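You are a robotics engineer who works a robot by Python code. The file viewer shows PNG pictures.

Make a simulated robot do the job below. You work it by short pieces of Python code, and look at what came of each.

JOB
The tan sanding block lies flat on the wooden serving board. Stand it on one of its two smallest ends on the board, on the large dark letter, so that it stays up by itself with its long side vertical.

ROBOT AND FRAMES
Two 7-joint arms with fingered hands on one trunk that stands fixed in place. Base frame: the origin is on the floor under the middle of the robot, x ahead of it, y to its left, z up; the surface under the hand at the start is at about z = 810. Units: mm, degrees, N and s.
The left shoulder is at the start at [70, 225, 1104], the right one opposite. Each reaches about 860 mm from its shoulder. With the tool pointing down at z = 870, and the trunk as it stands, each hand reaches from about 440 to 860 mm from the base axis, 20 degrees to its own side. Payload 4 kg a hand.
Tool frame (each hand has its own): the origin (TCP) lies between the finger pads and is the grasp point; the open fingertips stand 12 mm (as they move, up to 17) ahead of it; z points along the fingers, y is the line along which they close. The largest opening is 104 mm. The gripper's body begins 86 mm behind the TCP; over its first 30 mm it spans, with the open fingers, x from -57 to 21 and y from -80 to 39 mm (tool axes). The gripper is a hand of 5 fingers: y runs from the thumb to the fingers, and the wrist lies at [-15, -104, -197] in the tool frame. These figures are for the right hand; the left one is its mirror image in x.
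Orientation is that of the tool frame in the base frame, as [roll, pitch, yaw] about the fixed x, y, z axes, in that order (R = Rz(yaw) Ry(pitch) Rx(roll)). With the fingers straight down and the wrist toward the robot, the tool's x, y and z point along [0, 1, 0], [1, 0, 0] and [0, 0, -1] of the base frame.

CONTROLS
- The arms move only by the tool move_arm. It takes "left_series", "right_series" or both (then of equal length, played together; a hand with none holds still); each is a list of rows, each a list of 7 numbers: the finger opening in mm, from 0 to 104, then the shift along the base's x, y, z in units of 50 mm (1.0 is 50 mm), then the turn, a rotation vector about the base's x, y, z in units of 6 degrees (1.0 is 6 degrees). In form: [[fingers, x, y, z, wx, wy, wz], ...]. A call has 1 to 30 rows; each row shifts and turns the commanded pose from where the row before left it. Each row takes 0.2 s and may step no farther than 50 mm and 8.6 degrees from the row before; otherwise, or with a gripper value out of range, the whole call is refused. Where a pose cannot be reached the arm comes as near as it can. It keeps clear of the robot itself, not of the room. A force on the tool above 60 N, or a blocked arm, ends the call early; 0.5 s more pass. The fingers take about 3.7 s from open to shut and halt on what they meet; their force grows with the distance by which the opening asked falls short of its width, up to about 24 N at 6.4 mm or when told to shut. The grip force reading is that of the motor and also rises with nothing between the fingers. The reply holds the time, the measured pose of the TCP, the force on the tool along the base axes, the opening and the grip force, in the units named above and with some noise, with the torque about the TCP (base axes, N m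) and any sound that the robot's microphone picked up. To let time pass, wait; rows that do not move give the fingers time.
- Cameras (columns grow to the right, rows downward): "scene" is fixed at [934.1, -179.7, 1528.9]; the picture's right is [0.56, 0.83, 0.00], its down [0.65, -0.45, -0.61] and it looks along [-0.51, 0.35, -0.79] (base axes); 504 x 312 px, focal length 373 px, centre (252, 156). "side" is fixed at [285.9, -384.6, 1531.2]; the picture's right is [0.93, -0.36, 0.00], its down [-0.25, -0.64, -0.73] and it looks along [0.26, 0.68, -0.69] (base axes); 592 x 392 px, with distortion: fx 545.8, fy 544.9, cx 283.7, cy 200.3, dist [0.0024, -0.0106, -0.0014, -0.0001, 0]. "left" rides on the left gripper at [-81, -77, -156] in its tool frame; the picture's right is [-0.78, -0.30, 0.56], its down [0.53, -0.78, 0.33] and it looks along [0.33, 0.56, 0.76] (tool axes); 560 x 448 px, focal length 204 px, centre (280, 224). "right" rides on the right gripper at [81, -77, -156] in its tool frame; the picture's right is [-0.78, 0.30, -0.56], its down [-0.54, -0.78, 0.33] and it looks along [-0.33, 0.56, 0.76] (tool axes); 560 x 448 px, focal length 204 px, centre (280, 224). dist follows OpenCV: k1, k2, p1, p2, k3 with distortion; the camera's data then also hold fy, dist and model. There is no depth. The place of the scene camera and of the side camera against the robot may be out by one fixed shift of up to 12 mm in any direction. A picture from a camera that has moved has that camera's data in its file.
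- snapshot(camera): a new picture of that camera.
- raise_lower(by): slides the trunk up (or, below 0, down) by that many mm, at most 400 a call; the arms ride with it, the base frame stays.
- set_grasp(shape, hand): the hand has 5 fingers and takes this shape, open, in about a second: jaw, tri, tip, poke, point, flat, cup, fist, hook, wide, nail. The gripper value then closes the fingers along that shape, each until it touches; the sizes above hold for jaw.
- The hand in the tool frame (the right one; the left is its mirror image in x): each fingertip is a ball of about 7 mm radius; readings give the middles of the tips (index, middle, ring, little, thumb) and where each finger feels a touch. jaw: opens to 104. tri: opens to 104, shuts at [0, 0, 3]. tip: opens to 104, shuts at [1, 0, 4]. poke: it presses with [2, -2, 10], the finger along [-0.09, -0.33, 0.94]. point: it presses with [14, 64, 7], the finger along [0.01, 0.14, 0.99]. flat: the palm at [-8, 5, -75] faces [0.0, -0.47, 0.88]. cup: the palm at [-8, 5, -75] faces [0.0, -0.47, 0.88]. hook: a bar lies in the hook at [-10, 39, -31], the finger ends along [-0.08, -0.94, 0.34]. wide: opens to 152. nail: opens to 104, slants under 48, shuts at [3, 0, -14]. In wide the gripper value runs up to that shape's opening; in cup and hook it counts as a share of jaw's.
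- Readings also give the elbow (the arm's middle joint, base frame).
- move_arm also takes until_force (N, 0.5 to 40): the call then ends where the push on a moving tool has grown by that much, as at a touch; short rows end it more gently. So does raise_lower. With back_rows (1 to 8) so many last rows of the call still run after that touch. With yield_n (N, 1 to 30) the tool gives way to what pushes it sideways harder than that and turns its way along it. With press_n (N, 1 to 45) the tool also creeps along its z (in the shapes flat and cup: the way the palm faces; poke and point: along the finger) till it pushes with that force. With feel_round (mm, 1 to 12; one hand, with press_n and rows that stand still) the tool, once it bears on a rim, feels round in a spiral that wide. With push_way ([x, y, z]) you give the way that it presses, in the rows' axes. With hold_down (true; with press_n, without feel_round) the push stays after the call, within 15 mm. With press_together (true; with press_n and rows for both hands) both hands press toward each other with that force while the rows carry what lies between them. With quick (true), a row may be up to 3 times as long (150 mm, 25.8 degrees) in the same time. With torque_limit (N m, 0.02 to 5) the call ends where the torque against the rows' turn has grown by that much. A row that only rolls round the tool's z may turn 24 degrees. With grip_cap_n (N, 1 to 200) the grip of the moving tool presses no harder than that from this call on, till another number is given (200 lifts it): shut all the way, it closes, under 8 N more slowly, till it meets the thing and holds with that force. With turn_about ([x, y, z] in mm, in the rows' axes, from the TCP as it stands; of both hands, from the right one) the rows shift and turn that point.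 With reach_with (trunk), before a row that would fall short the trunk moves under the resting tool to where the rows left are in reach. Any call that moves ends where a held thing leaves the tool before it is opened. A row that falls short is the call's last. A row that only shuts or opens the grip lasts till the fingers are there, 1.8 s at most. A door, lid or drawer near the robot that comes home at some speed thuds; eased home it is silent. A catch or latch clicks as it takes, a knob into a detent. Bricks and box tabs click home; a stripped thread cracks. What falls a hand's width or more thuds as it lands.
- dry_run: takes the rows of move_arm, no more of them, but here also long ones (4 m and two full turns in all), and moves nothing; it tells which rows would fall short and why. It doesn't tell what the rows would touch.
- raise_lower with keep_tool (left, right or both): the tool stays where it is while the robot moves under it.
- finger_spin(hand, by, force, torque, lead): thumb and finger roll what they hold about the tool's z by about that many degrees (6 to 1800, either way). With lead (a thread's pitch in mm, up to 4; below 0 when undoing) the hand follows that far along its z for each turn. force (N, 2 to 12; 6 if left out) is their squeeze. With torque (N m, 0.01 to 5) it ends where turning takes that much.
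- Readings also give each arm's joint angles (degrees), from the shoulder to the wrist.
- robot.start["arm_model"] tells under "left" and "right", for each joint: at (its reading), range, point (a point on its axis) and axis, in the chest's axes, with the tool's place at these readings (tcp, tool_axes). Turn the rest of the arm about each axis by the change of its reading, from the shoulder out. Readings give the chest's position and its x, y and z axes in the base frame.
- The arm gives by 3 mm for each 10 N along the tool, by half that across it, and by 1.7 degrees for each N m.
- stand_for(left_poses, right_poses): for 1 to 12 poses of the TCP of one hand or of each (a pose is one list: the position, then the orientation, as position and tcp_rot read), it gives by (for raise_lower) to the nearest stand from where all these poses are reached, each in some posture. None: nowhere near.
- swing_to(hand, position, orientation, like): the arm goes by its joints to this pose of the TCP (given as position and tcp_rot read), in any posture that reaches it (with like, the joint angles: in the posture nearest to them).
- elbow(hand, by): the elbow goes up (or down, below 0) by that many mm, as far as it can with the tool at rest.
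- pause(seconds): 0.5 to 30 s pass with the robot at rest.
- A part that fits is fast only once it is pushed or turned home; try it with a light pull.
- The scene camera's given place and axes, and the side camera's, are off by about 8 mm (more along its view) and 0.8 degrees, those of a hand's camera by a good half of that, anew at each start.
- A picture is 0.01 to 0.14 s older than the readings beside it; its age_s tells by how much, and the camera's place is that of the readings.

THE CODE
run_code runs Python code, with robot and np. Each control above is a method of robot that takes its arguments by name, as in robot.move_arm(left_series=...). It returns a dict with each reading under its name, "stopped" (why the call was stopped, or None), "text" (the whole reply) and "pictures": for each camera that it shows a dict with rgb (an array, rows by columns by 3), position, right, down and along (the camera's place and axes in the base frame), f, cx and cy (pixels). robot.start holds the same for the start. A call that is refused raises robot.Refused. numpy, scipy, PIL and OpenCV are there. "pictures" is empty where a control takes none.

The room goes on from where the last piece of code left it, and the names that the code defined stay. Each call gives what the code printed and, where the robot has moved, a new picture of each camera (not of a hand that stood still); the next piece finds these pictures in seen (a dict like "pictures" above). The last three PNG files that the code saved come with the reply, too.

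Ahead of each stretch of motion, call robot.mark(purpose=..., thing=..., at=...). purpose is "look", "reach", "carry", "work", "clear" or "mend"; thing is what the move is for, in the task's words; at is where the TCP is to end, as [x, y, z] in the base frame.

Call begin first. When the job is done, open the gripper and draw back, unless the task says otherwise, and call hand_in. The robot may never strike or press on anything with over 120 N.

Request:
begin()

```text
The code runs in /workdir/runs/start0.
clock: 0.0
left_position: [540.3, 283.6, 1128.0]
left_tcp_rot: [-180.0, 0.0, 90.0]
left_ft_force: [-0.1, 0.1, -0.7]
left_wrist_torque: [0.02, -0.01, 0.03]
left_opening: 103.9
left_gripper_force: 0.0
left_shape: jaw
left_fingertips: [[-5.6, 58.0, 2.7], [11.2, 59.2, 3.9], [27.6, 60.2, -0.3], [42.9, 57.3, -19.4], [-0.7, -58.5, 2.5]]
left_joint angles: [80.6, 43.9, -31.6, 101.9, 60.7, -115.2, 34.5]
left_elbow: [317.1, 448.4, 1079.1]
right_position: [573.9, -207.0, 1070.1]
right_tcp_rot: [180.0, 0.0, 90.0]
right_ft_force: [-0.4, -0.6, 0.1]
right_wrist_torque: [0.01, 0.01, -0.01]
right_opening: 103.3
right_gripper_force: 0.0
right_shape: jaw
right_fingertips: [[6.1, 58.3, 2.2], [-10.5, 59.3, 3.9], [-28.3, 59.2, 0.4], [-42.9, 57.2, -19.0], [-0.2, -58.5, 2.2]]
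right_joint angles: [76.3, 35.6, -39.2, 102.5, 52.8, -109.7, 41.8]
right_elbow: [337.4, -404.6, 1054.8]
trunk travel left (down, up): [-599.0, 341.0]
chest position: [0.8, 0.1, 1103.4]
chest axes: [[1.0, -0.0002, -0.0002], [0.0002, 1.0, 0.0], [0.0002, 0.0, 1.0]]
at 0 s; pictures: scene, right, left, side
```

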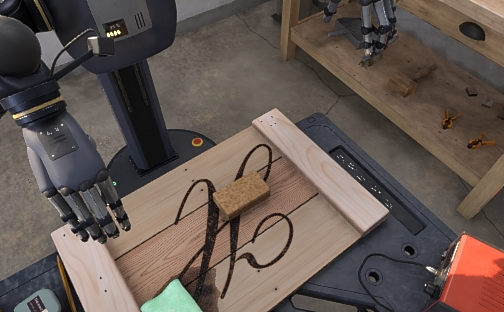

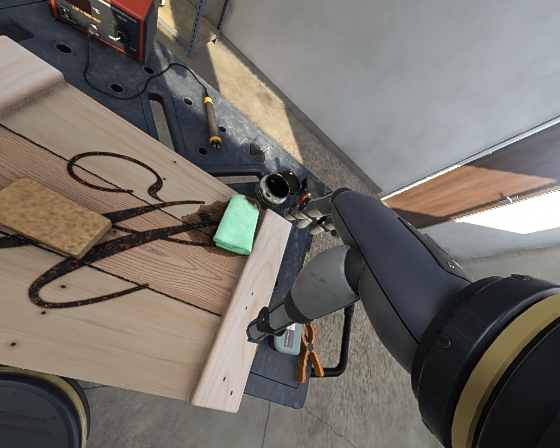

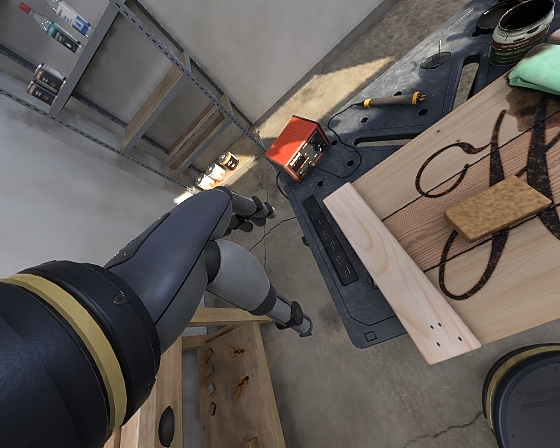

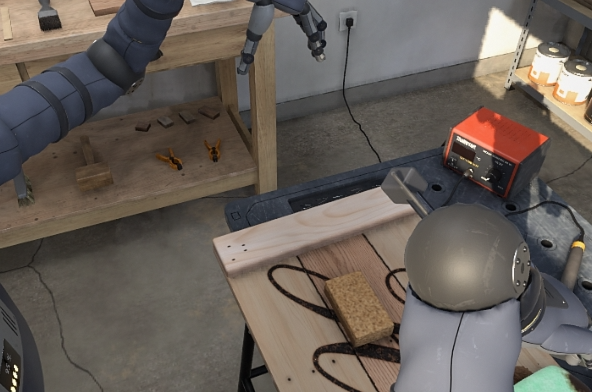

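```python
from PIL import Image
import json
S=robot.start
print(S.keys())
for k,p in S['pictures'].items():
    print(k,{a:b for a,b in p.items() if a!='rgb'},p['rgb'].shape)
print(S['arm_model'])
def crop(p,box,sc,name):
    im=Image.fromarray(p['rgb']).crop(box)
    im=im.resize((im.width*sc,im.height*sc),Image.BICUBIC); im.save(name)
P=S['pictures']
crop(P['scene'],(190,150,300,240),9,'a.png')
crop(P['side'],(305,255,415,365),9,'b.png')
crop(P['left'],(430,155,560,255),8,'c.png')
```

```text
dict_keys(['stopped', 'text', 'clock', 'left_position', 'left_tcp_rot', 'left_ft_force', 'left_wrist_torque', 'left_opening', 'left_gripper_force', 'left_shape', 'left_fingertips', 'left_joint angles', 'left_elbow', 'right_position', 'right_tcp_rot', 'right_ft_force', 'right_wrist_torque', 'right_opening', 'right_gripper_force', 'right_shape', 'right_fingertips', 'right_joint angles', 'right_elbow', 'trunk travel left (down, up)', 'chest position', 'chest axes', 'pictures', 'arm_model'])
scene {'position': array([ 934.1, -179.7, 1528.9]), 'right': array([0.5644, 0.8255, 0.    ]), 'down': array([ 0.6515, -0.4454, -0.6141]), 'along': array([-0.507 ,  0.3466, -0.7892]), 'f': 372.7, 'cx': 252.0, 'cy': 156.0, 'age_s': 0.137} (312, 504, 3)
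right {'position': array([ 496.9, -125.2, 1224.2]), 'right': array([ 0.2951, -0.7768,  0.5563]), 'down': array([-0.7771, -0.5339, -0.3332]), 'along': array([ 0.5559, -0.334 , -0.7613]), 'f': 203.8, 'cx': 280.0, 'cy': 224.0, 'age_s': 0.116} (448, 560, 3)
left {'position': array([ 461.2,  204. , 1284.3]), 'right': array([-0.2962, -0.7766, -0.5559]), 'down': array([-0.7778,  0.534 , -0.3315]), 'along': array([ 0.5543,  0.3341, -0.7623]), 'f': 203.8, 'cx': 280.0, 'cy': 224.0, 'age_s': 0.123} (448, 560, 3)
side {'position': array([ 285.9, -384.6, 1531.2]), 'right': array([ 0.9334, -0.3589,  0.    ]), 'down': array([-0.247 , -0.6424, -0.7255]), 'along': array([ 0.2603,  0.6771, -0.6883]), 'f': 545.8, 'cx': 283.7, 'cy': 200.3, 'fy': 544.9, 'dist': array([ 0.0024, -0.0106, -0.0014, -0.0001,  0.    ]), 'model': 'radial', 'age_s': 0.112} (392, 592, 3)
{'left': {'at': [80.64, 43.9, -31.63, 101.9, 60.68, -115.17, 34.53], 'range': [[-66.0, 170.0], [-23.0, 147.0], [-147.0, 147.0], [2.0, 144.0], [-164.0, 164.0], [-115.0, 115.0], [-172.0, 172.0]], 'point': [[69.8, 155.0, 0.1], [69.8, 225.0, 0.1], [140.2, 293.6, -11.5], [314.4, 446.2, -22.9], [364.0, 407.4, 56.2], [435.7, 299.3, 222.4], [468.8, 299.3, 178.5]], 'axis': [[0.0, -1.0, 0.0], [0.1625, 0.0, 0.9867], [-0.711, -0.6934, 0.1171], [0.4973, -0.6135, -0.6135], [-0.3399, 0.5128, -0.7883], [-0.4524, -0.824, -0.341], [-0.6017, -0.0002, 0.7987]], 'slides': [False, False, False, False, False, False, False], 'tcp': [540.1, 284.3, 25.1], 'tool_axes': [[-0.0004, 1.0, 0.0], [1.0, 0.0004, -0.0002], [-0.0002, 0.0, -1.0]]}, 'right': {'at': [76.29, 35.63, -39.24, 102.55, 52.8, -109.7, 41.85], 'range': [[-66.0, 170.0], [-23.0, 147.0], [-147.0, 147.0], [2.0, 144.0], [-164.0, 164.0], [-115.0, 115.0], [-172.0, 172.0]], 'point': [[69.8, -155.0, 0.1], [69.8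, -225.0, 0.1], [148.0, -282.7, -19.0], [341.2, -407.0, -50.1], [394.4, -353.8, 17.6], [469.6, -221.3, 163.3], [502.7, -221.3, 119.3]], 'axis': [[0.0, -1.0, 0.0], [-0.2368, 0.0, -0.9716], [0.7897, -0.5825, -0.1925], [-0.2886, -0.6296, 0.7213], [0.3569, 0.6284, 0.6912], [0.5332, -0.7446, 0.4016], [0.6018, 0.0002, -0.7986]], 'slides': [False, False, False, False, False, False, False], 'tcp': [574.0, -206.3, -34.0], 'tool_axes': [[-0.0005, 1.0, -0.0001], [1.0, 0.0005, 0.0], [0.0, -0.0001, -1.0]]}}
at 0 s; pictures: a.png, b.png, c.png
```

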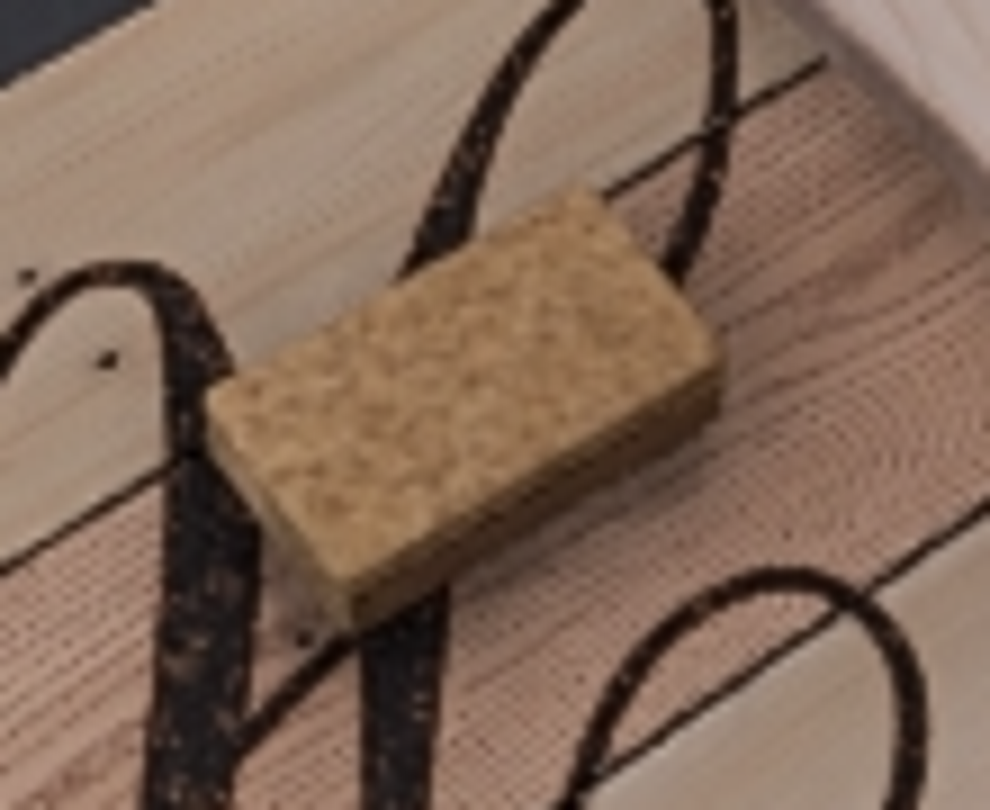

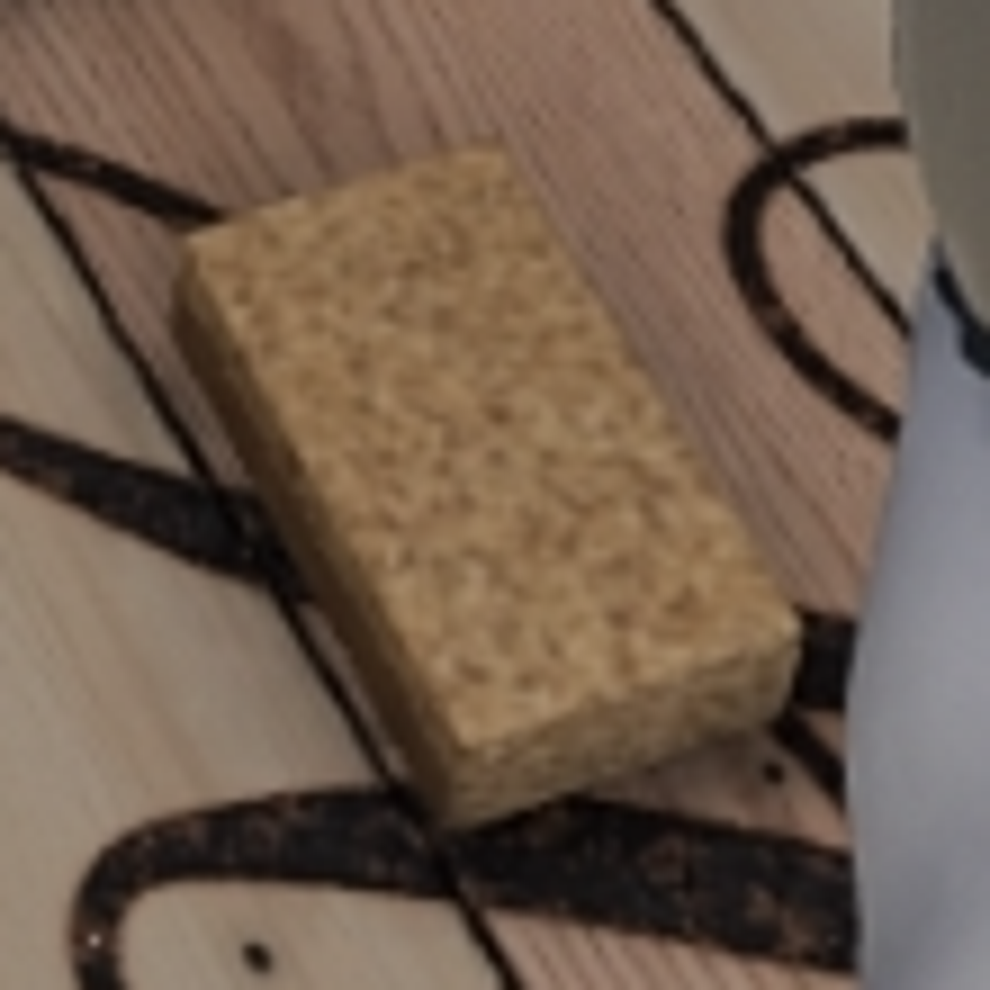

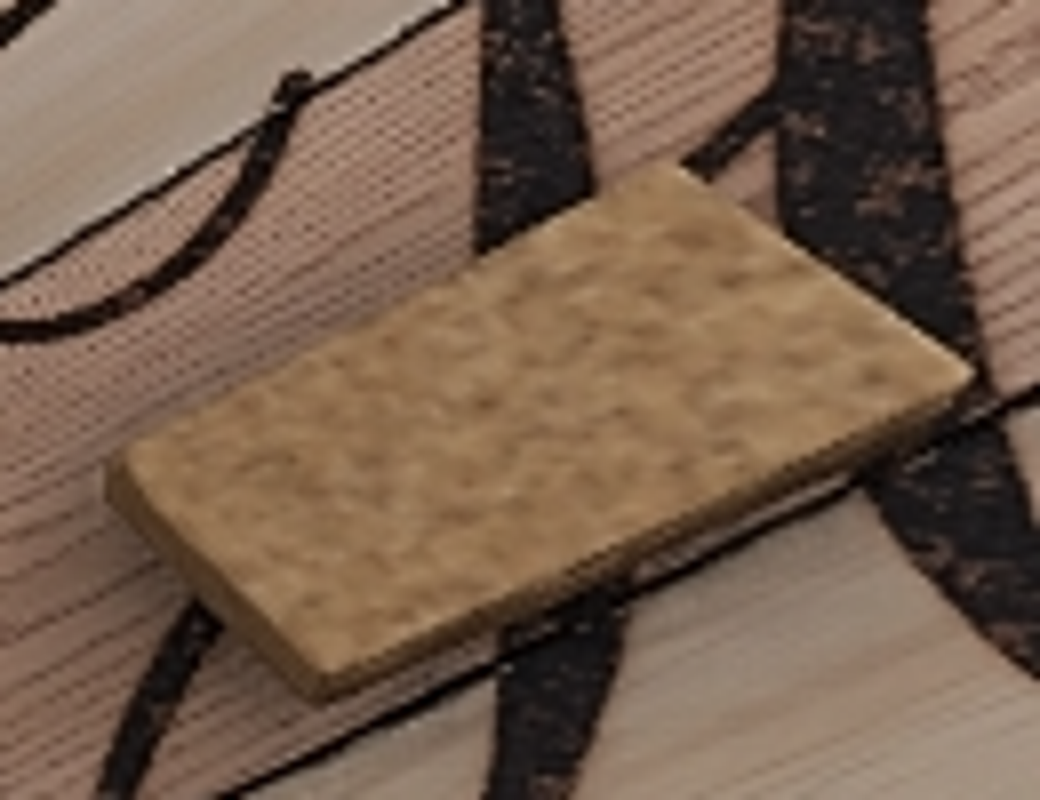

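```python
crop(P['right'],(0,165,130,270),8,'a.png')
crop(P['scene'],(0,80,420,312),3,'b.png')
crop(P['right'],(0,0,380,448),3,'c.png')
```

```text
at 0 s; pictures: a.png, b.png, c.png
```

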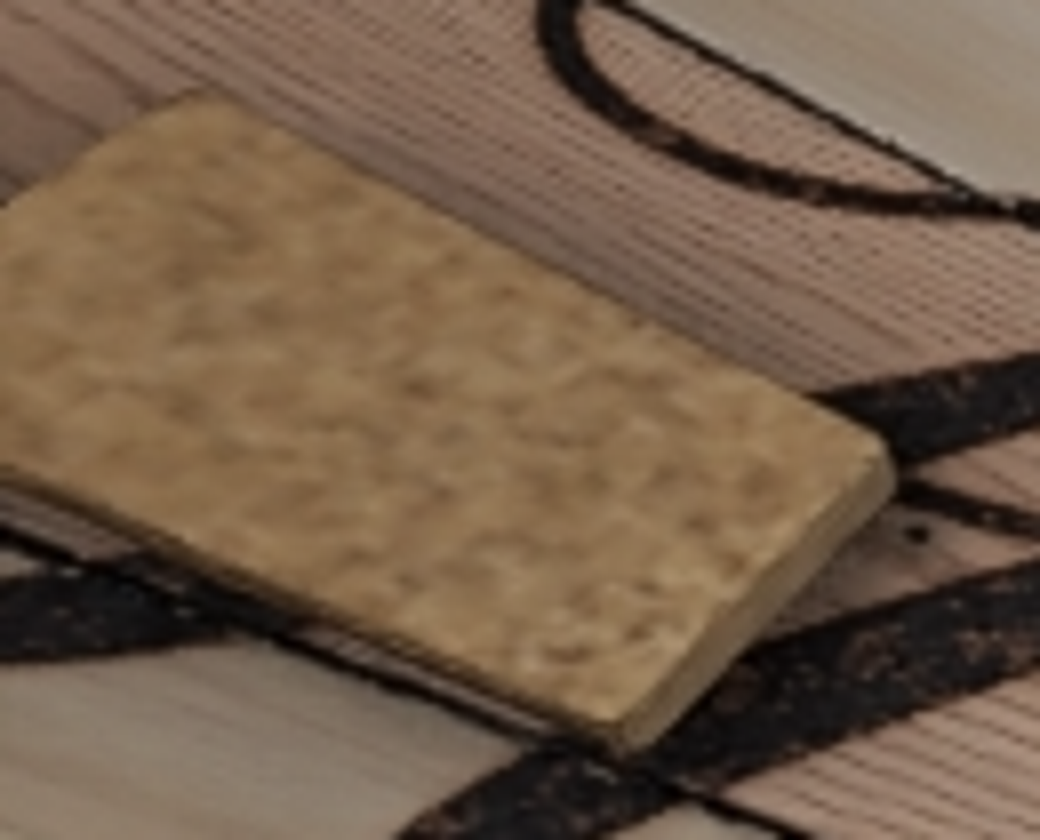

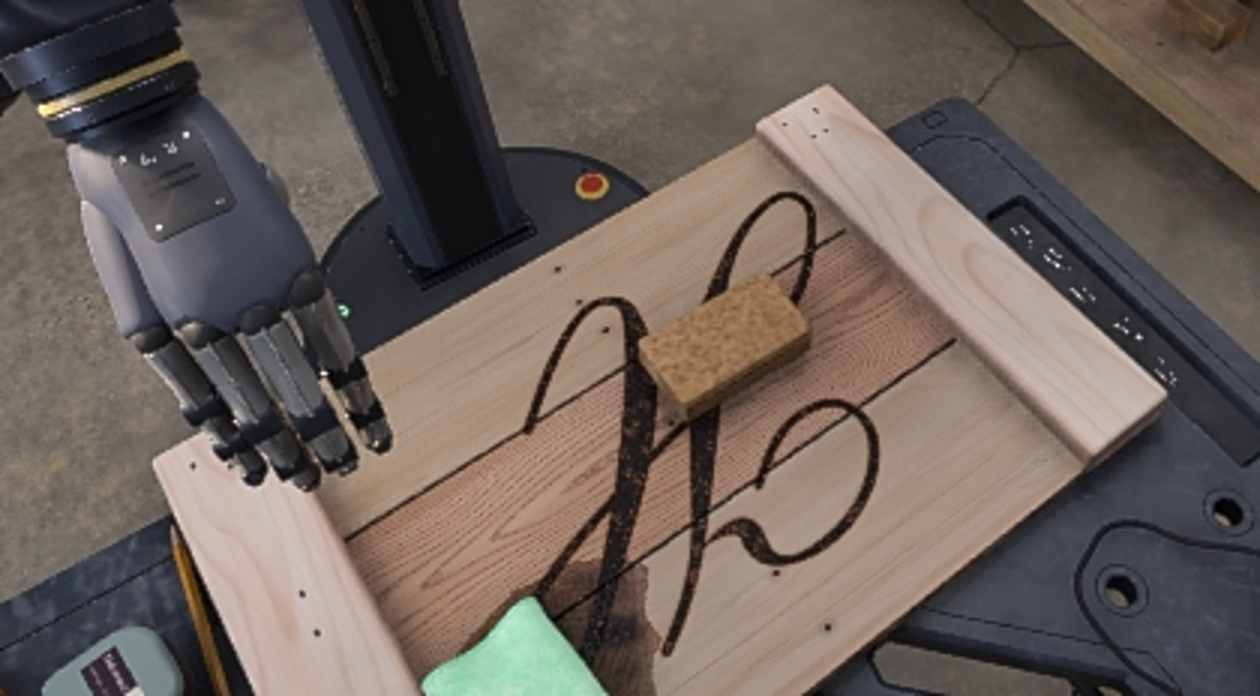

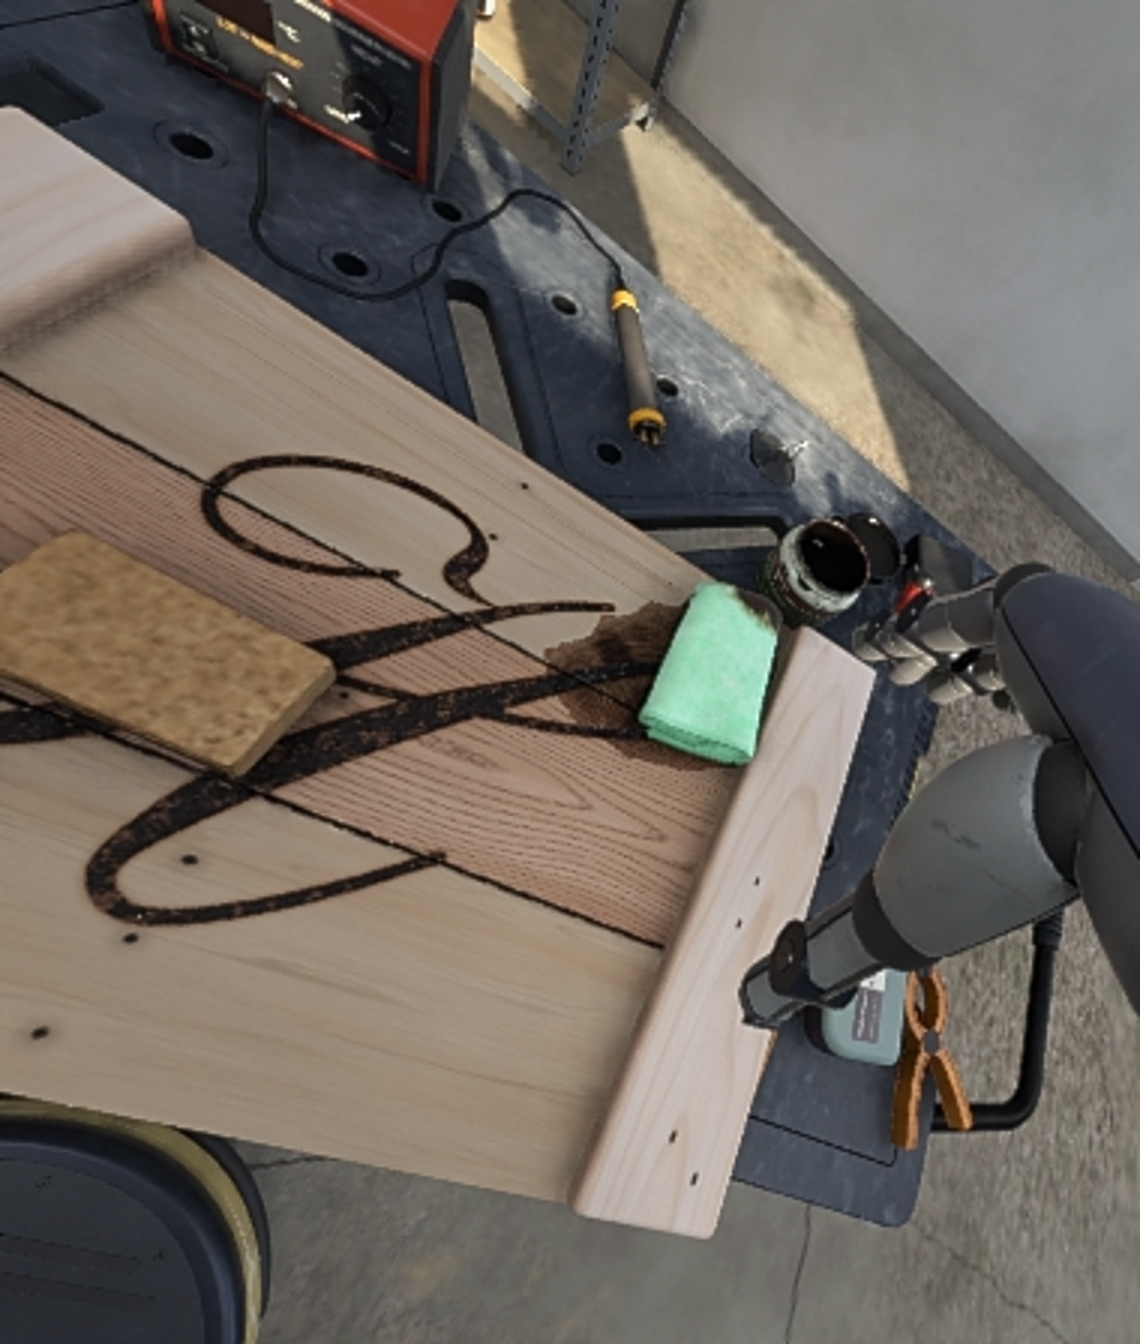

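```python
import cv2
from scipy.optimize import least_squares
from scipy.spatial.transform import Rotation as Rot
def ray(p,uv):
    x=(uv[0]-p['cx'])/p['f']; y=(uv[1]-p['cy'])/p.get('fy',p['f'])
    if 'dist' in p:
        K=np.array([[p['f'],0,p['cx']],[0,p['fy'],p['cy']],[0,0,1]])
        x,y=cv2.undistortPoints(np.array([[uv]],float),K,np.array(p['dist']))[0,0]
    d=x*np.array(p['right'])+y*np.array(p['down'])+np.array(p['along'])
    return np.array(p['position'],float),d/np.linalg.norm(d)
def proj(p,X):
    d=np.array(X,float)-p['position']
    z=d@p['along']
    return np.stack([p['cx']+p['f']*(d@p['right'])/z,p['cy']+p.get('fy',p['f'])*(d@p['down'])/z],-1)
def tri(rs):
    A=np.zeros((3,3));b=np.zeros(3)
    for o,d in rs:
        M=np.eye(3)-np.outer(d,d);A+=M;b+=M@o
    X=np.linalg.solve(A,b)
    return X,[round(float(np.linalg.norm(np.cross(X-o,d))),1) for o,d in rs]
def onz(p,uv,z):
    o,d=ray(p,uv);return o+d*(z-o[2])/d[2]
cr={'scene':((190,150),9),'side':((305,255),9),'left':((430,155),8),'right':((0,165),8)}
obs={'scene':dict(A=(207,397),B=(345,590),C=(722,350),D=(580,183),b=(357,632),c=(718,410),k1=(305,638),k2=(107,360)),
'side':dict(A=(462,745),B=(800,625),C=(500,143),D=(188,240),a=(452,832),b=(785,712),d=(172,322),k1=(772,772),k2=(257,957)),
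'left':dict(A=(975,372),B=(668,160),C=(122,452),D=(322,675),d=(318,705),c=(103,497)),
'right':dict(A=(615,722),B=(885,440),C=(205,88),a=(628,757),b=(897,487),k1=(918,534))}
O={c:{k:np.array(v)/cr[c][1]+cr[c][0] for k,v in o.items()} for c,o in obs.items()}
O['right']['k2']=np.array([190,860])/3
O['right']['k3']=np.array([130,938])/3; O['scene']['k3']=np.array([579,302])/3+[0,80]
O['right']['k4']=np.array([40,1032])/3; O['scene']['k4']=np.array([557,269])/3+[0,80]
O['right']['k5']=np.array([525,486])/3; O['scene']['k5']=np.array([828,627])/3+[0,80]
O['right']['k6']=np.array([493,537])/3; O['scene']['k6']=np.array([776,573])/3+[0,80]
O['right']['k7']=np.array([397,573])/3; O['scene']['k7']=np.array([759,487])/3+[0,80]; O['left']['k7']=np.array([298,78])/8+[430,155]
O['right']['k8']=np.array([443,857])/3; O['scene']['k8']=np.array([528,432])/3+[0,80]
for k in 'A B C D a b c d k1 k2 k3 k4 k5 k6 k7 k8'.split():
    cs=[c for c in O if k in O[c]]
    X,e=tri([ray(P[c],O[c][k]) for c in cs]);print(k,X.round(1),cs,e)
    if 'left' in cs and 'right' in cs: print('   hands',tri([ray(P[c],O[c][k]) for c in ['left','right']]))
```

```text
A [536.2 -19.2 850.8] ['scene', 'side', 'left', 'right'] [10.1, 1.5, 3.0, 7.9]
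   hands (array([535.88085999, -25.17531626, 842.32028066]), [0.9, 0.9])
B [597.2 -19.  850.3] ['scene', 'side', 'left', 'right'] [9.8, 1.7, 4.3, 7.1]
   hands (array([597.15551611, -24.65732851, 843.5330412 ]), [1.6, 1.6])
C [596.4  87.8 852.6] ['scene', 'side', 'left', 'right'] [10.5, 2.0, 4.9, 6.8]
   hands (array([596.36263284,  83.32008304, 846.23647997]), [2.2, 2.2])
D [536.4  91.2 853.7] ['scene', 'side', 'left'] [6.9, 4.6, 4.1]
a [532.2 -29.9 842.9] ['side', 'right'] [0.6, 0.6]
b [598.6 -17.6 824.8] ['scene', 'side', 'right'] [10.9, 2.4, 9.1]
c [595.   92.7 831.3] ['scene', 'left'] [5.4, 5.4]
d [533.9  86.4 830.8] ['side', 'left'] [1.6, 1.6]
k1 [592.  -26.7 823.5] ['scene', 'side', 'right'] [9.6, 1.7, 8.2]
k2 [498.7 -26.8 823.4] ['scene', 'side', 'right'] [9.6, 1.9, 8.0]
k3 [464.6 -29.8 823.1] ['scene', 'right'] [8.5, 8.5]
k4 [428.3 -29.1 823.8] ['scene', 'right'] [8.5, 8.5]
k5 [768.3 -20.2 824.9] ['scene', 'right'] [8.4, 8.4]
k6 [721.4 -26.9 823.8] ['scene', 'right'] [8.4, 8.4]
k7 [664.4  -3.6 823.1] ['scene', 'left', 'right'] [9.9, 4.4, 7.7]
   hands (array([666.43383223,  -9.4512508 , 815.45813892]), [2.5, 2.5])
k8 [ 540.3 -113.2  826. ] ['scene', 'right'] [9.2, 9.2]
at 0 s; pictures: none, as the robot has not moved
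```

```python
from PIL import ImageDraw
def Rm(rpy): return Rot.from_euler('xyz',rpy,degrees=True).as_matrix()
def tips(r,h): return np.array(r[h+'_position'])+np.array(r[h+'_fingertips'])@Rm(r[h+'_tcp_rot']).T
def cropm(p,box,sc,pts=[],lines=[]):
    im=Image.fromarray(p['rgb']).crop(box)
    im=im.resize((im.width*sc,im.height*sc),Image.BICUBIC)
    d=ImageDraw.Draw(im)
    for X in pts:
        u=(proj(p,X)-box[:2])*sc
        r=7*p['f']/((np.array(X)-p['position'])@p['along'])*sc
        d.ellipse([u[0]-r,u[1]-r,u[0]+r,u[1]+r],outline=(255,0,0))
    for X,Y in lines:
        u=(proj(p,X)-box[:2])*sc;v=(proj(p,Y)-box[:2])*sc
        d.line([*u,*v],fill=(0,255,0))
    return im
def hcat(ims,name):
    W=sum(i.width for i in ims);H=max(i.height for i in ims)
    o=Image.new('RGB',(W,H));x=0
    for i in ims:o.paste(i,(x,0));x+=i.width
    o.save(name)
TR=tips(S,'right');TL=tips(S,'left')
hcat([cropm(P['scene'],(55,185,145,260),8,TR),cropm(P['scene'],(315,0,405,80),8,TL)],'a.png')
hcat([cropm(P['side'],(225,10,345,90),7,TL),cropm(P['side'],(520,310,592,392),7,TR)],'b.png')
hcat([cropm(P['right'],(235,180,345,355),6,TR),cropm(P['left'],(215,180,325,355),6,TL)],'c.png')
```

```text
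at 0 s; pictures: a.png, b.png, c.png
```

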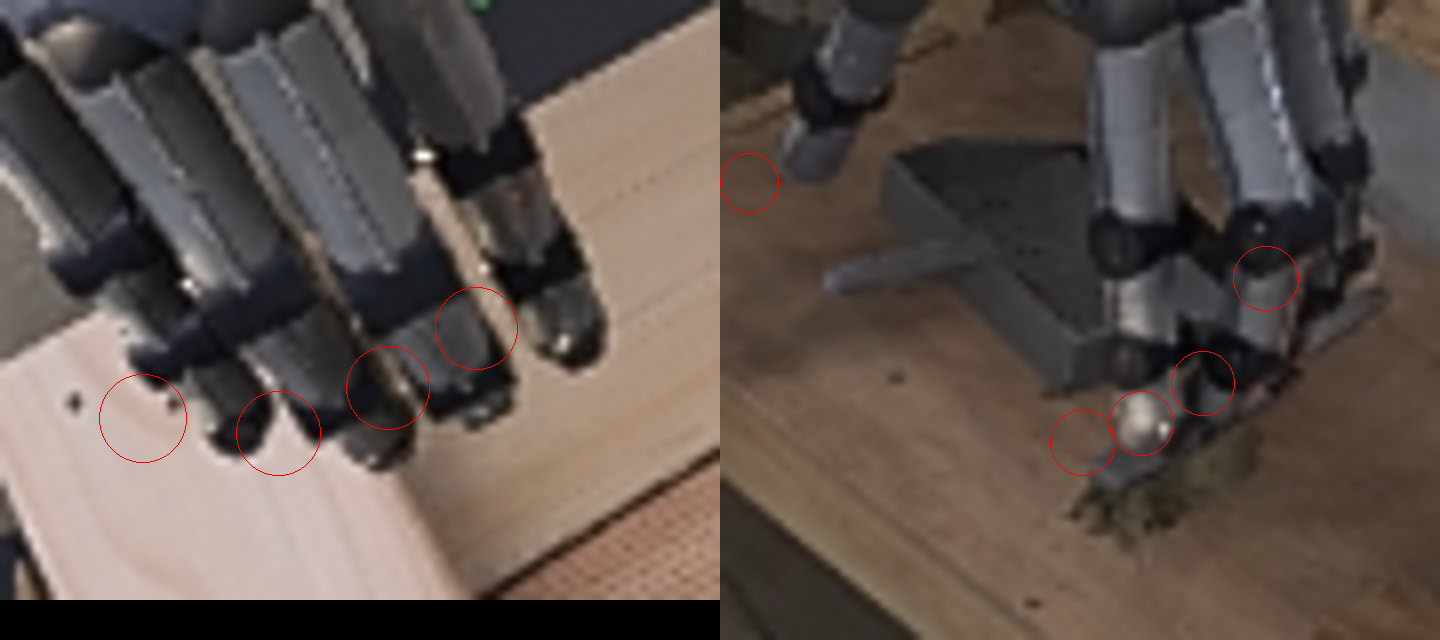

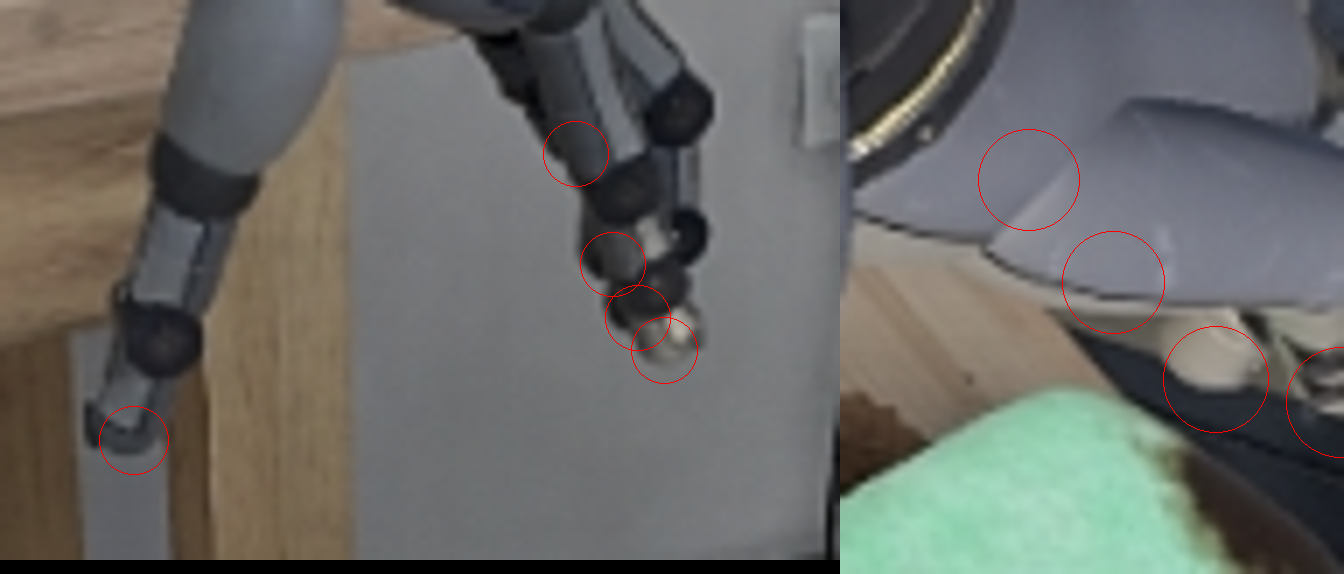

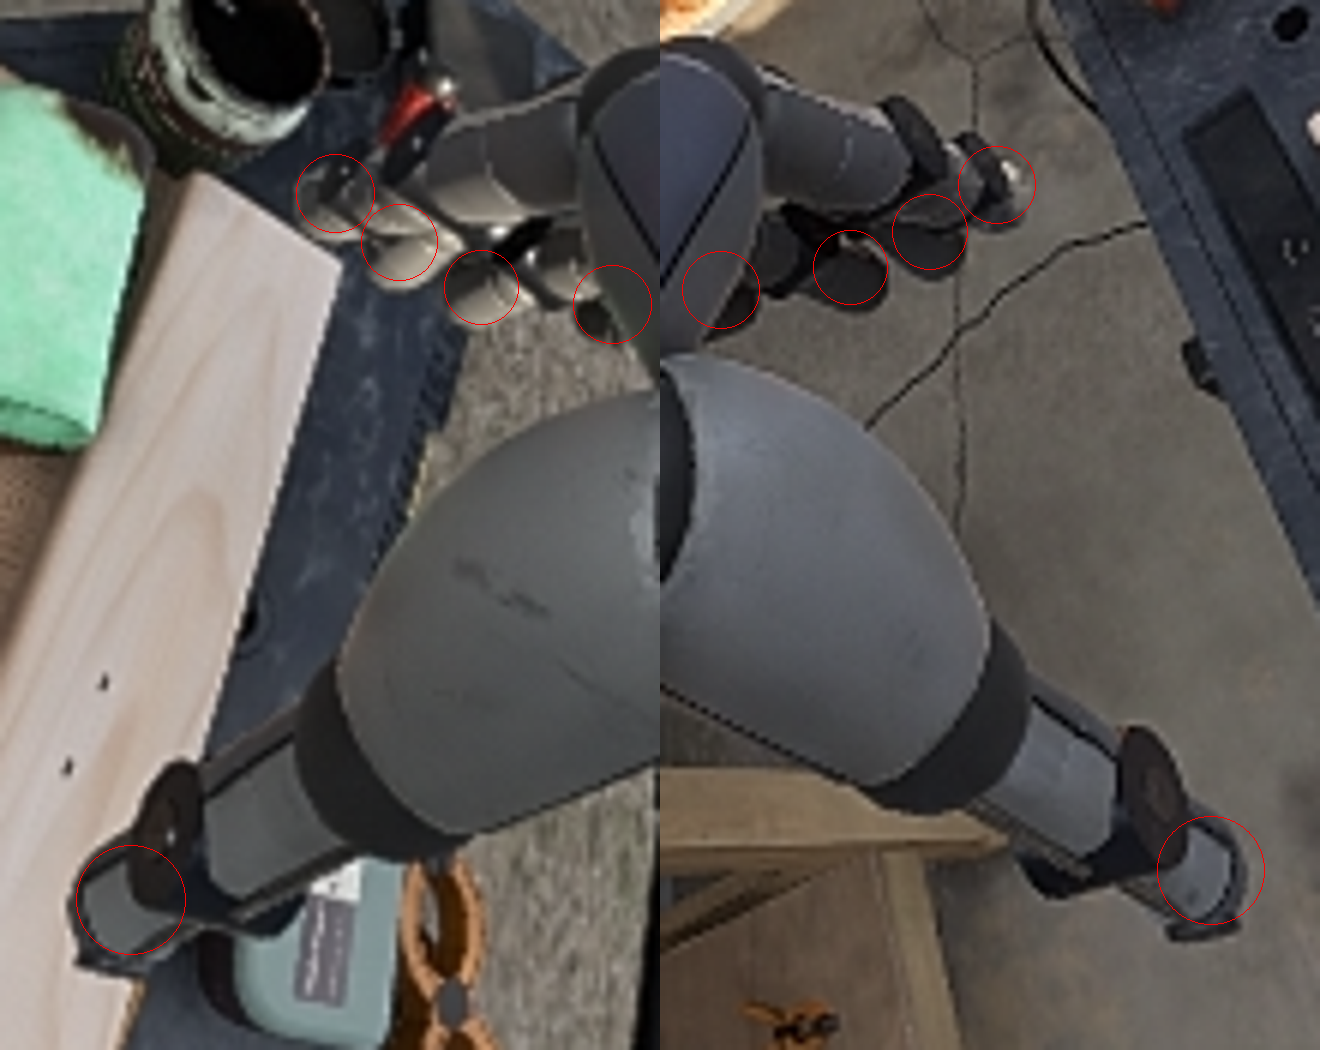

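```python
known=[('scene',np.array(u)/8+[55,185],TR[i]) for i,u in enumerate([(566,333),(478,390),(376,432),(238,420)])]
known+=[('scene',np.array((92,152))/8+[315,0],TL[4]),('scene',np.array((421,418))/8+[315,0],TL[0])]
known+=[('side',np.array((126,420))/7+[225,10],TL[4]),('side',np.array((668,335))/7+[225,10],TL[0]),('side',np.array((375,345))/7+[520,310],TR[3])]
known+=[('right',np.array(u)/6+[235,180],TR[i]) for i,u in [(0,(334,200)),(1,(398,252)),(2,(481,292)),(4,(122,908))]]
known+=[('left',np.array(u)/6+[215,180],TL[i]) for i,u in [(0,(335,190)),(1,(270,240)),(2,(191,274)),(4,(543,878))]]
print([ (proj(P['side'],t)-[520,310])*7 for t in TR])
known=[k for i,k in enumerate(known) if i!=8]
cams=['scene','side','left','right']
def adj(p,v):
    q=dict(p);R=Rot.from_rotvec(np.radians(v[3:6])).as_matrix()
    q['position']=p['position']+v[:3]
    for a in ['right','down','along']:q[a]=R@p[a]
    return q
def boxpts(b):
    cx,cy,z0,yaw,W,L,T=b
    R=Rot.from_euler('z',yaw,degrees=True).as_matrix();o={}
    for k,(sx,sy) in dict(A=(-1,-1),B=(1,-1),C=(1,1),D=(-1,1)).items():
        o[k]=np.array([cx,cy,z0+T])+R@[sx*W/2,sy*L/2,0];o[k.lower()]=o[k]-[0,0,T]
    return o
ks=['k%d'%i for i in range(1,9)]
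def unpack(x):
    C={c:adj(P[c],x[6*i:6*i+6]) for i,c in enumerate(cams)}
    pts=boxpts(x[24:31])
    for i,k in enumerate(ks):pts[k]=np.array([*x[32+2*i:34+2*i],x[31]])
    return C,pts
def res(x):
    C,pts=unpack(x);r=[]
    for c in O:
        for k,u in O[c].items():r+=list((proj(C[c],pts[k])-u)/0.5)
    for c,u,X in known:r+=list((proj(C[c],X)-u)/1.5)
    for i,c in enumerate(cams):
        s=(8,.6) if i<2 else (2.7,.3)
        r+=list(x[6*i:6*i+3]/s[0])+list(x[6*i+3:6*i+6]/s[1])
    return np.array(r)
x0=np.r_[np.zeros(24),566,30,817,0,61,110,27,817,592,-27,499,-27,465,-30,428,-29,768,-20,721,-27,664,-4,540,-113]
sol=least_squares(res,x0,loss='soft_l1');x=sol.x
sd=np.sqrt(np.diag(np.linalg.inv(sol.jac.T@sol.jac)))
np.set_printoptions(suppress=True,precision=2,linewidth=150)
print(x[:24].reshape(4,6));print(x[24:32],sd[24:32]);print(np.abs(res(x)).max(),np.std(res(x)))
CC,pts=unpack(x);camx=x[:24].reshape(4,6).copy();box=x[24:31].copy();zb=x[31];X0=x.copy()
def ortho(p,z,xr=(380,820),yr=(-300,260),s=1.6):
    xs=np.arange(xr[1],xr[0],-1/s);ys=np.arange(yr[1],yr[0],-1/s)
    G=np.stack([*np.meshgrid(xs,ys,indexing='ij'),np.full((len(xs),len(ys)),z)],-1)
    uv=(proj(p,G)-.5).astype(np.float32)
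    im=Image.fromarray(cv2.remap(np.ascontiguousarray(p['rgb']),uv[...,0],uv[...,1],cv2.INTER_CUBIC));d=ImageDraw.Draw(im)
    for X in range(int(np.ceil(xr[0]/50))*50,xr[1],50):
        d.line([0,(xr[1]-X)*s,im.width,(xr[1]-X)*s],fill=(0,160,255));d.text((2,(xr[1]-X)*s),str(X),fill=(255,255,0))
    for Y in range(int(np.ceil(yr[0]/50))*50,yr[1],50):
        d.line([(yr[1]-Y)*s,0,(yr[1]-Y)*s,im.height],fill=(0,160,255));d.text(((yr[1]-Y)*s+2,2),str(Y),fill=(255,255,0))
    return im
ortho(CC['scene'],zb,s=2).save('a.png');ortho(CC['right'],zb,xr=(380,920),yr=(-420,200),s=1.8).save('b.png')
```

```text
[array([188.86655518, 180.13699699]), array([273.67622903, 282.76594624]), array([375.77358251, 379.49346348]), array([501.69240566, 402.64100096]), array([-500.85168848,  497.62386514])]
[[-10.41  -3.82   7.08  -1.07  -0.62  -0.03]
 [ -0.04  -2.26  -0.71  -0.14   0.09   0.  ]
 [ -0.47  -0.59   2.09  -0.52  -0.25   0.07]
 [  0.8    0.34   1.33   0.03   0.17   0.17]]
[565.33  27.57 828.53   0.03  60.68 107.41  24.64 826.68] [1.21 1.1  3.   0.25 0.51 0.69 0.99 2.94]
2.9294510434549466 0.6622484090578573
at 0 s; pictures: a.png, b.png
```

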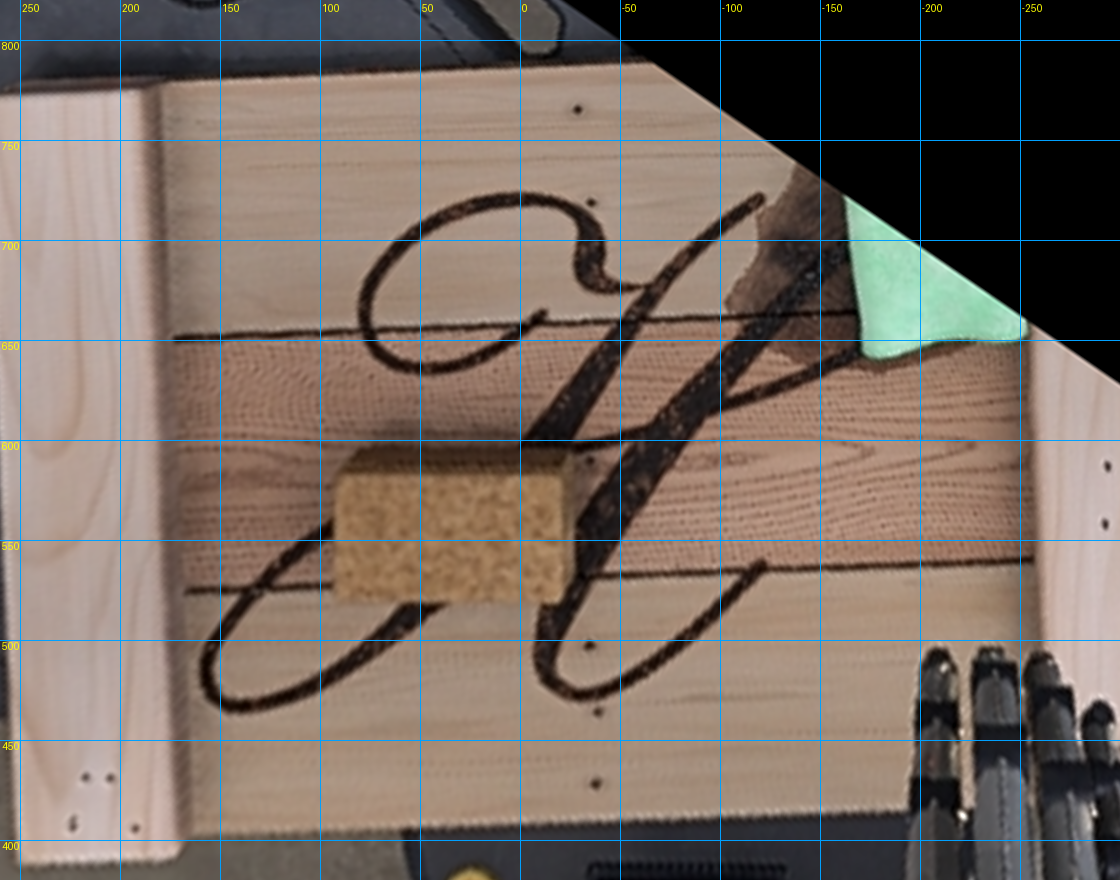

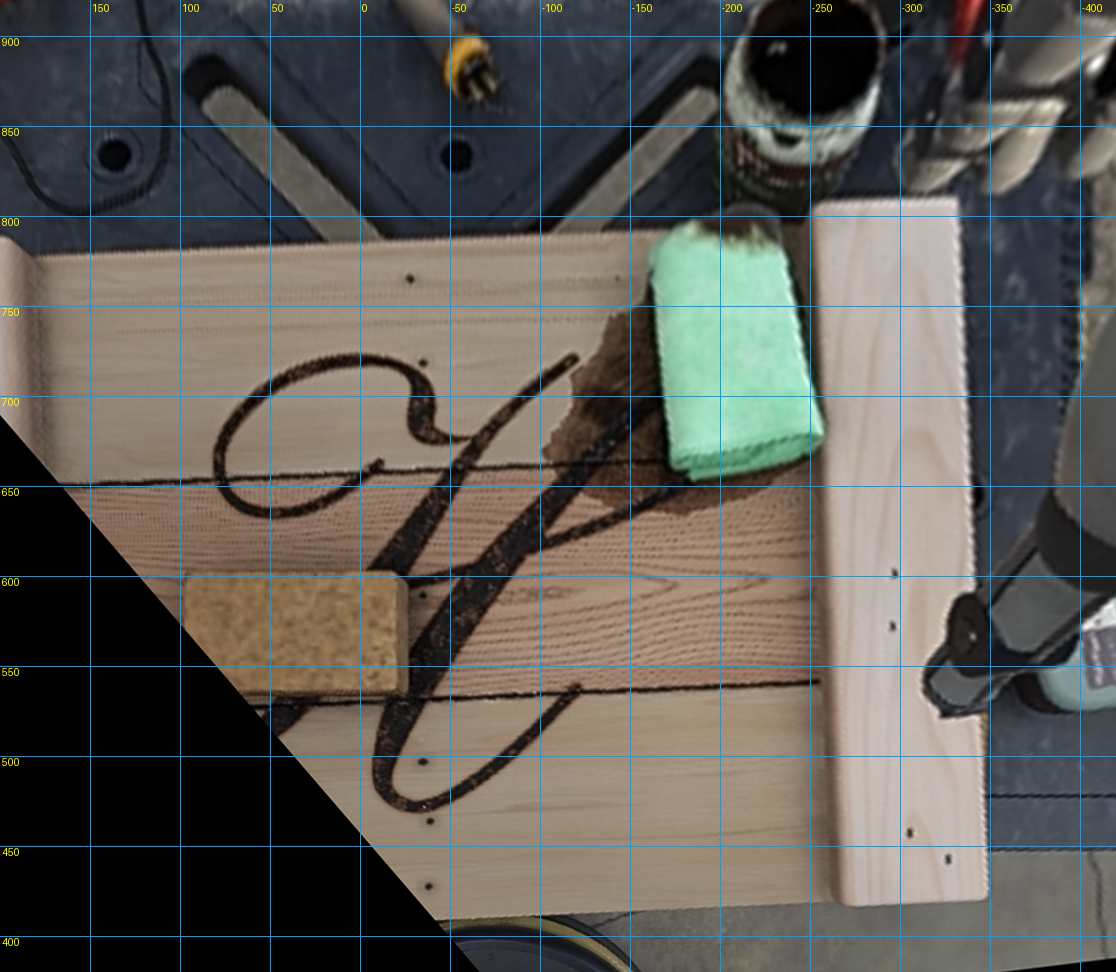

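```python
R0=np.array([[0,1,0],[1,0,0],[0,0,-1.]]).T
def ori(th,yaw=0): return Rot.from_euler('z',yaw,degrees=True).as_matrix()@Rot.from_euler('x',th,degrees=True).as_matrix()@R0
def ease(t): return t*t*(3-2*t)
def bez(Ps,t):
    Ps=[np.array(p,float) for p in Ps]
    while len(Ps)>1: Ps=[(1-t)*a+t*b for a,b in zip(Ps[:-1],Ps[1:])]
    return Ps[0]
def path(Ps,Ra,Rb,n,g0,g1=None,r0=0,r1=1):
    g1=g0 if g1 is None else g1
    rv=Rot.from_matrix(Rb@Ra.T).as_rotvec();out=[]
    for i in range(n+1):
        t=i/n;s=ease(np.clip((t-r0)/(r1-r0),0,1))
        out.append((g0+(g1-g0)*t,bez(Ps,ease(t)),Rot.from_rotvec(rv*s).as_matrix()@Ra))
    return out
def rows(pa):
    return [[float(b[0]),*map(float,(b[1]-a[1])/50),*map(float,np.degrees(Rot.from_matrix(b[2]@a[2].T).as_rotvec())/6)] for a,b in zip(pa[:-1],pa[1:])]
def pose(r): return np.array(r['right_position'],float),Rm(r['right_tcp_rot'])
p0,Ra=pose(S)
Rg=ori(-25);G=np.array([565.3,46,848.]);pre=G-Rg[:,2]*55
r1=rows(path([p0,[570,-40,1050],pre-Rg[:,2]*70,pre],Ra,Rg,12,104))
r2=rows(path([pre,G],Rg,Rg,4,104))
for yaw in (0,-30):
    Rp=ori(65,yaw);Pp=np.array([585,-60,905.])
    r3=rows(path([G,G+[0,0,110],Pp+[0,0,50],Pp],Rg,Rp,14,62,r0=.1))
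    print(robot.dry_run(right_series=r1+r2+r3)['text'])
```

```text
every row is in reach
right fingertips at the last pose, as now bent (base frame): [[644.0, -54.0, 909.0], [645.0, -60.0, 893.0], [645.0, -71.0, 879.0], [643.0, -95.0, 874.0], [527.0, -58.0, 904.0]]
every row is in reach
right fingertips at the last pose, as now bent (base frame): [[639.0, -84.0, 909.0], [636.0, -90.0, 893.0], [631.0, -99.0, 879.0], [617.0, -119.0, 874.0], [535.0, -28.0, 904.0]]
at 0 s; pictures: scene, side
```

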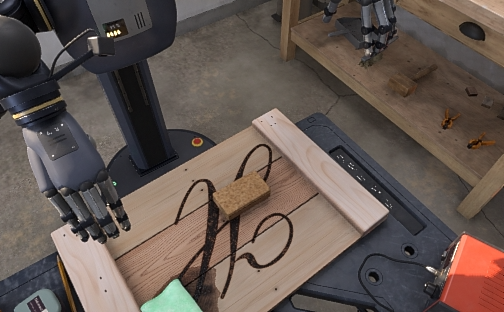

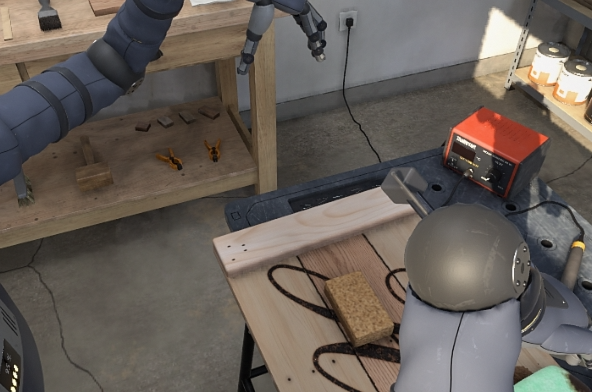

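```python
pre=G+[0,0,50]
robot.mark(purpose='reach',thing='tan sanding block',at=G.tolist())
r=robot.set_grasp(shape='tri',hand='right');print(r['right_fingertips'],r['right_opening'])
p0,Ra=pose(r)
r=robot.move_arm(right_series=rows(path([p0,[566,40,1000],pre],Ra,Rg,13,104,90)))
print(r['text']);Rpre=r
```

```text
[[8.3, 58.0, 2.3], [-8.7, 59.1, 3.6], [-25.1, -7.5, -49.7], [-35.6, -9.4, -56.2], [-0.2, -58.5, 2.2]] 102.0
clock: 4.0
left_position: [540.5, 283.8, 1127.8]
left_tcp_rot: [-180.0, 0.0, 90.0]
left_ft_force: [0.7, 0.5, 0.3]
left_wrist_torque: [-0.01, 0.02, -0.01]
left_opening: 103.9
left_gripper_force: 0.0
left_shape: jaw
left_fingertips: [[-5.6, 58.0, 2.7], [11.2, 59.2, 3.9], [27.6, 60.2, -0.3], [42.9, 57.3, -19.4], [-0.7, -58.5, 2.5]]
left_joint angles: [81.1, 43.8, -31.8, 101.5, 60.7, -115.3, 34.4]
left_elbow: [315.2, 447.7, 1081.1]
right_position: [566.4, 46.3, 897.5]
right_tcp_rot: [180.0, 24.9, 89.9]
right_ft_force: [-0.4, -0.2, 0.1]
right_wrist_torque: [-0.02, 0.01, -0.01]
right_opening: 86.9
right_gripper_force: 0.1
right_shape: tri
right_fingertips: [[7.4, 49.8, 4.7], [-9.3, 46.8, 4.0], [-25.3, -7.5, -57.3], [-35.6, -8.1, -63.4], [-0.3, -42.1, 5.0]]
right_joint angles: [90.5, -3.1, -93.8, 78.8, 50.3, -101.7, 70.5]
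right_elbow: [399.8, -188.3, 1103.0]
right joints allow a turn about the tool's z of: [40.0, -120.0]
trunk travel left (down, up): [-599.0, 341.0]
chest position: [-0.8, 0.3, 1100.9]
chest axes: [[1.0, 0.0, -0.0002], [0.0, 1.0, -0.0002], [0.0002, 0.0002, 1.0]]
at 4 s; pictures: scene, right, side
```

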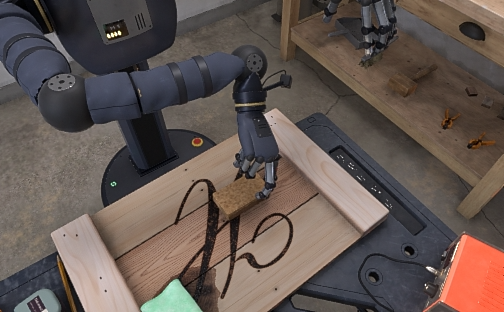

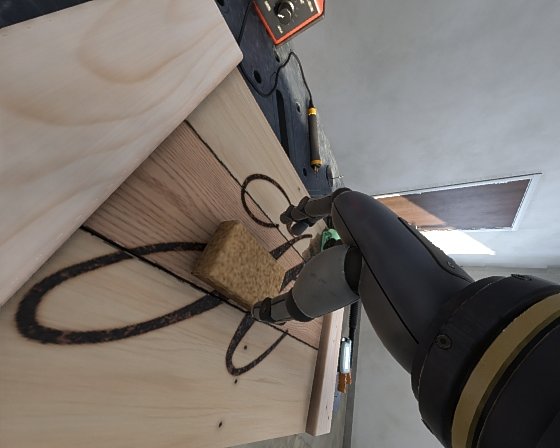

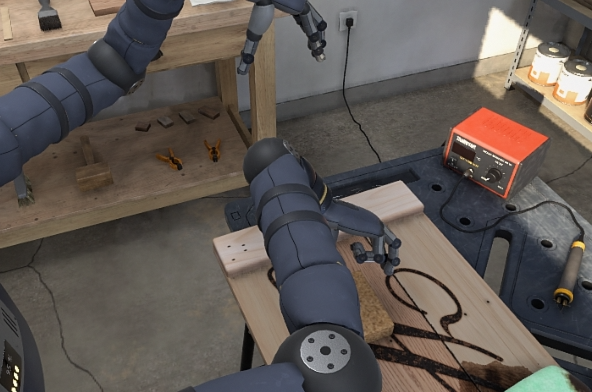

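```python
P1=dict(seen)
Rs=Rm(S['right_tcp_rot'])
def adjh(p,v,r):
    Q=Rm(r['right_tcp_rot'])@Rs.T
    return adj(p,np.r_[Q@v[:3],Q@v[3:]])
def edges(b): return [(b[i],b[j]) for i,j in ['AB','BC','CD','DA','ab','bc','cd','da','Aa','Bb','Cc','Dd']]
c1=adjh(P1['right'],camx[3],Rpre)
cropm(c1,(180,205,300,325),9).save('a.png')
cropm(c1,(180,190,320,440),5,[pts[k] for k in ks]+list(tips(Rpre,'right')),edges(boxpts(box))).save('b.png')
hcat([cropm(CC['scene'],(200,140,300,230),7,tips(Rpre,'right')),cropm(CC['side'],(330,215,420,305),7,tips(Rpre,'right'))],'c.png')
print(P1['right']['position'],Rpre['pictures']['right']['position'])
```

```text
Traceback (most recent call last):
  File "code8", line 12, in <module>
    print(P1['right']['position'],Rpre['pictures']['right']['position'])
                                  ~~~~~~~~~~~~~~~~^^^^^^^^^
KeyError: 'right'
at 4 s; pictures: a.png, b.png, c.png
```

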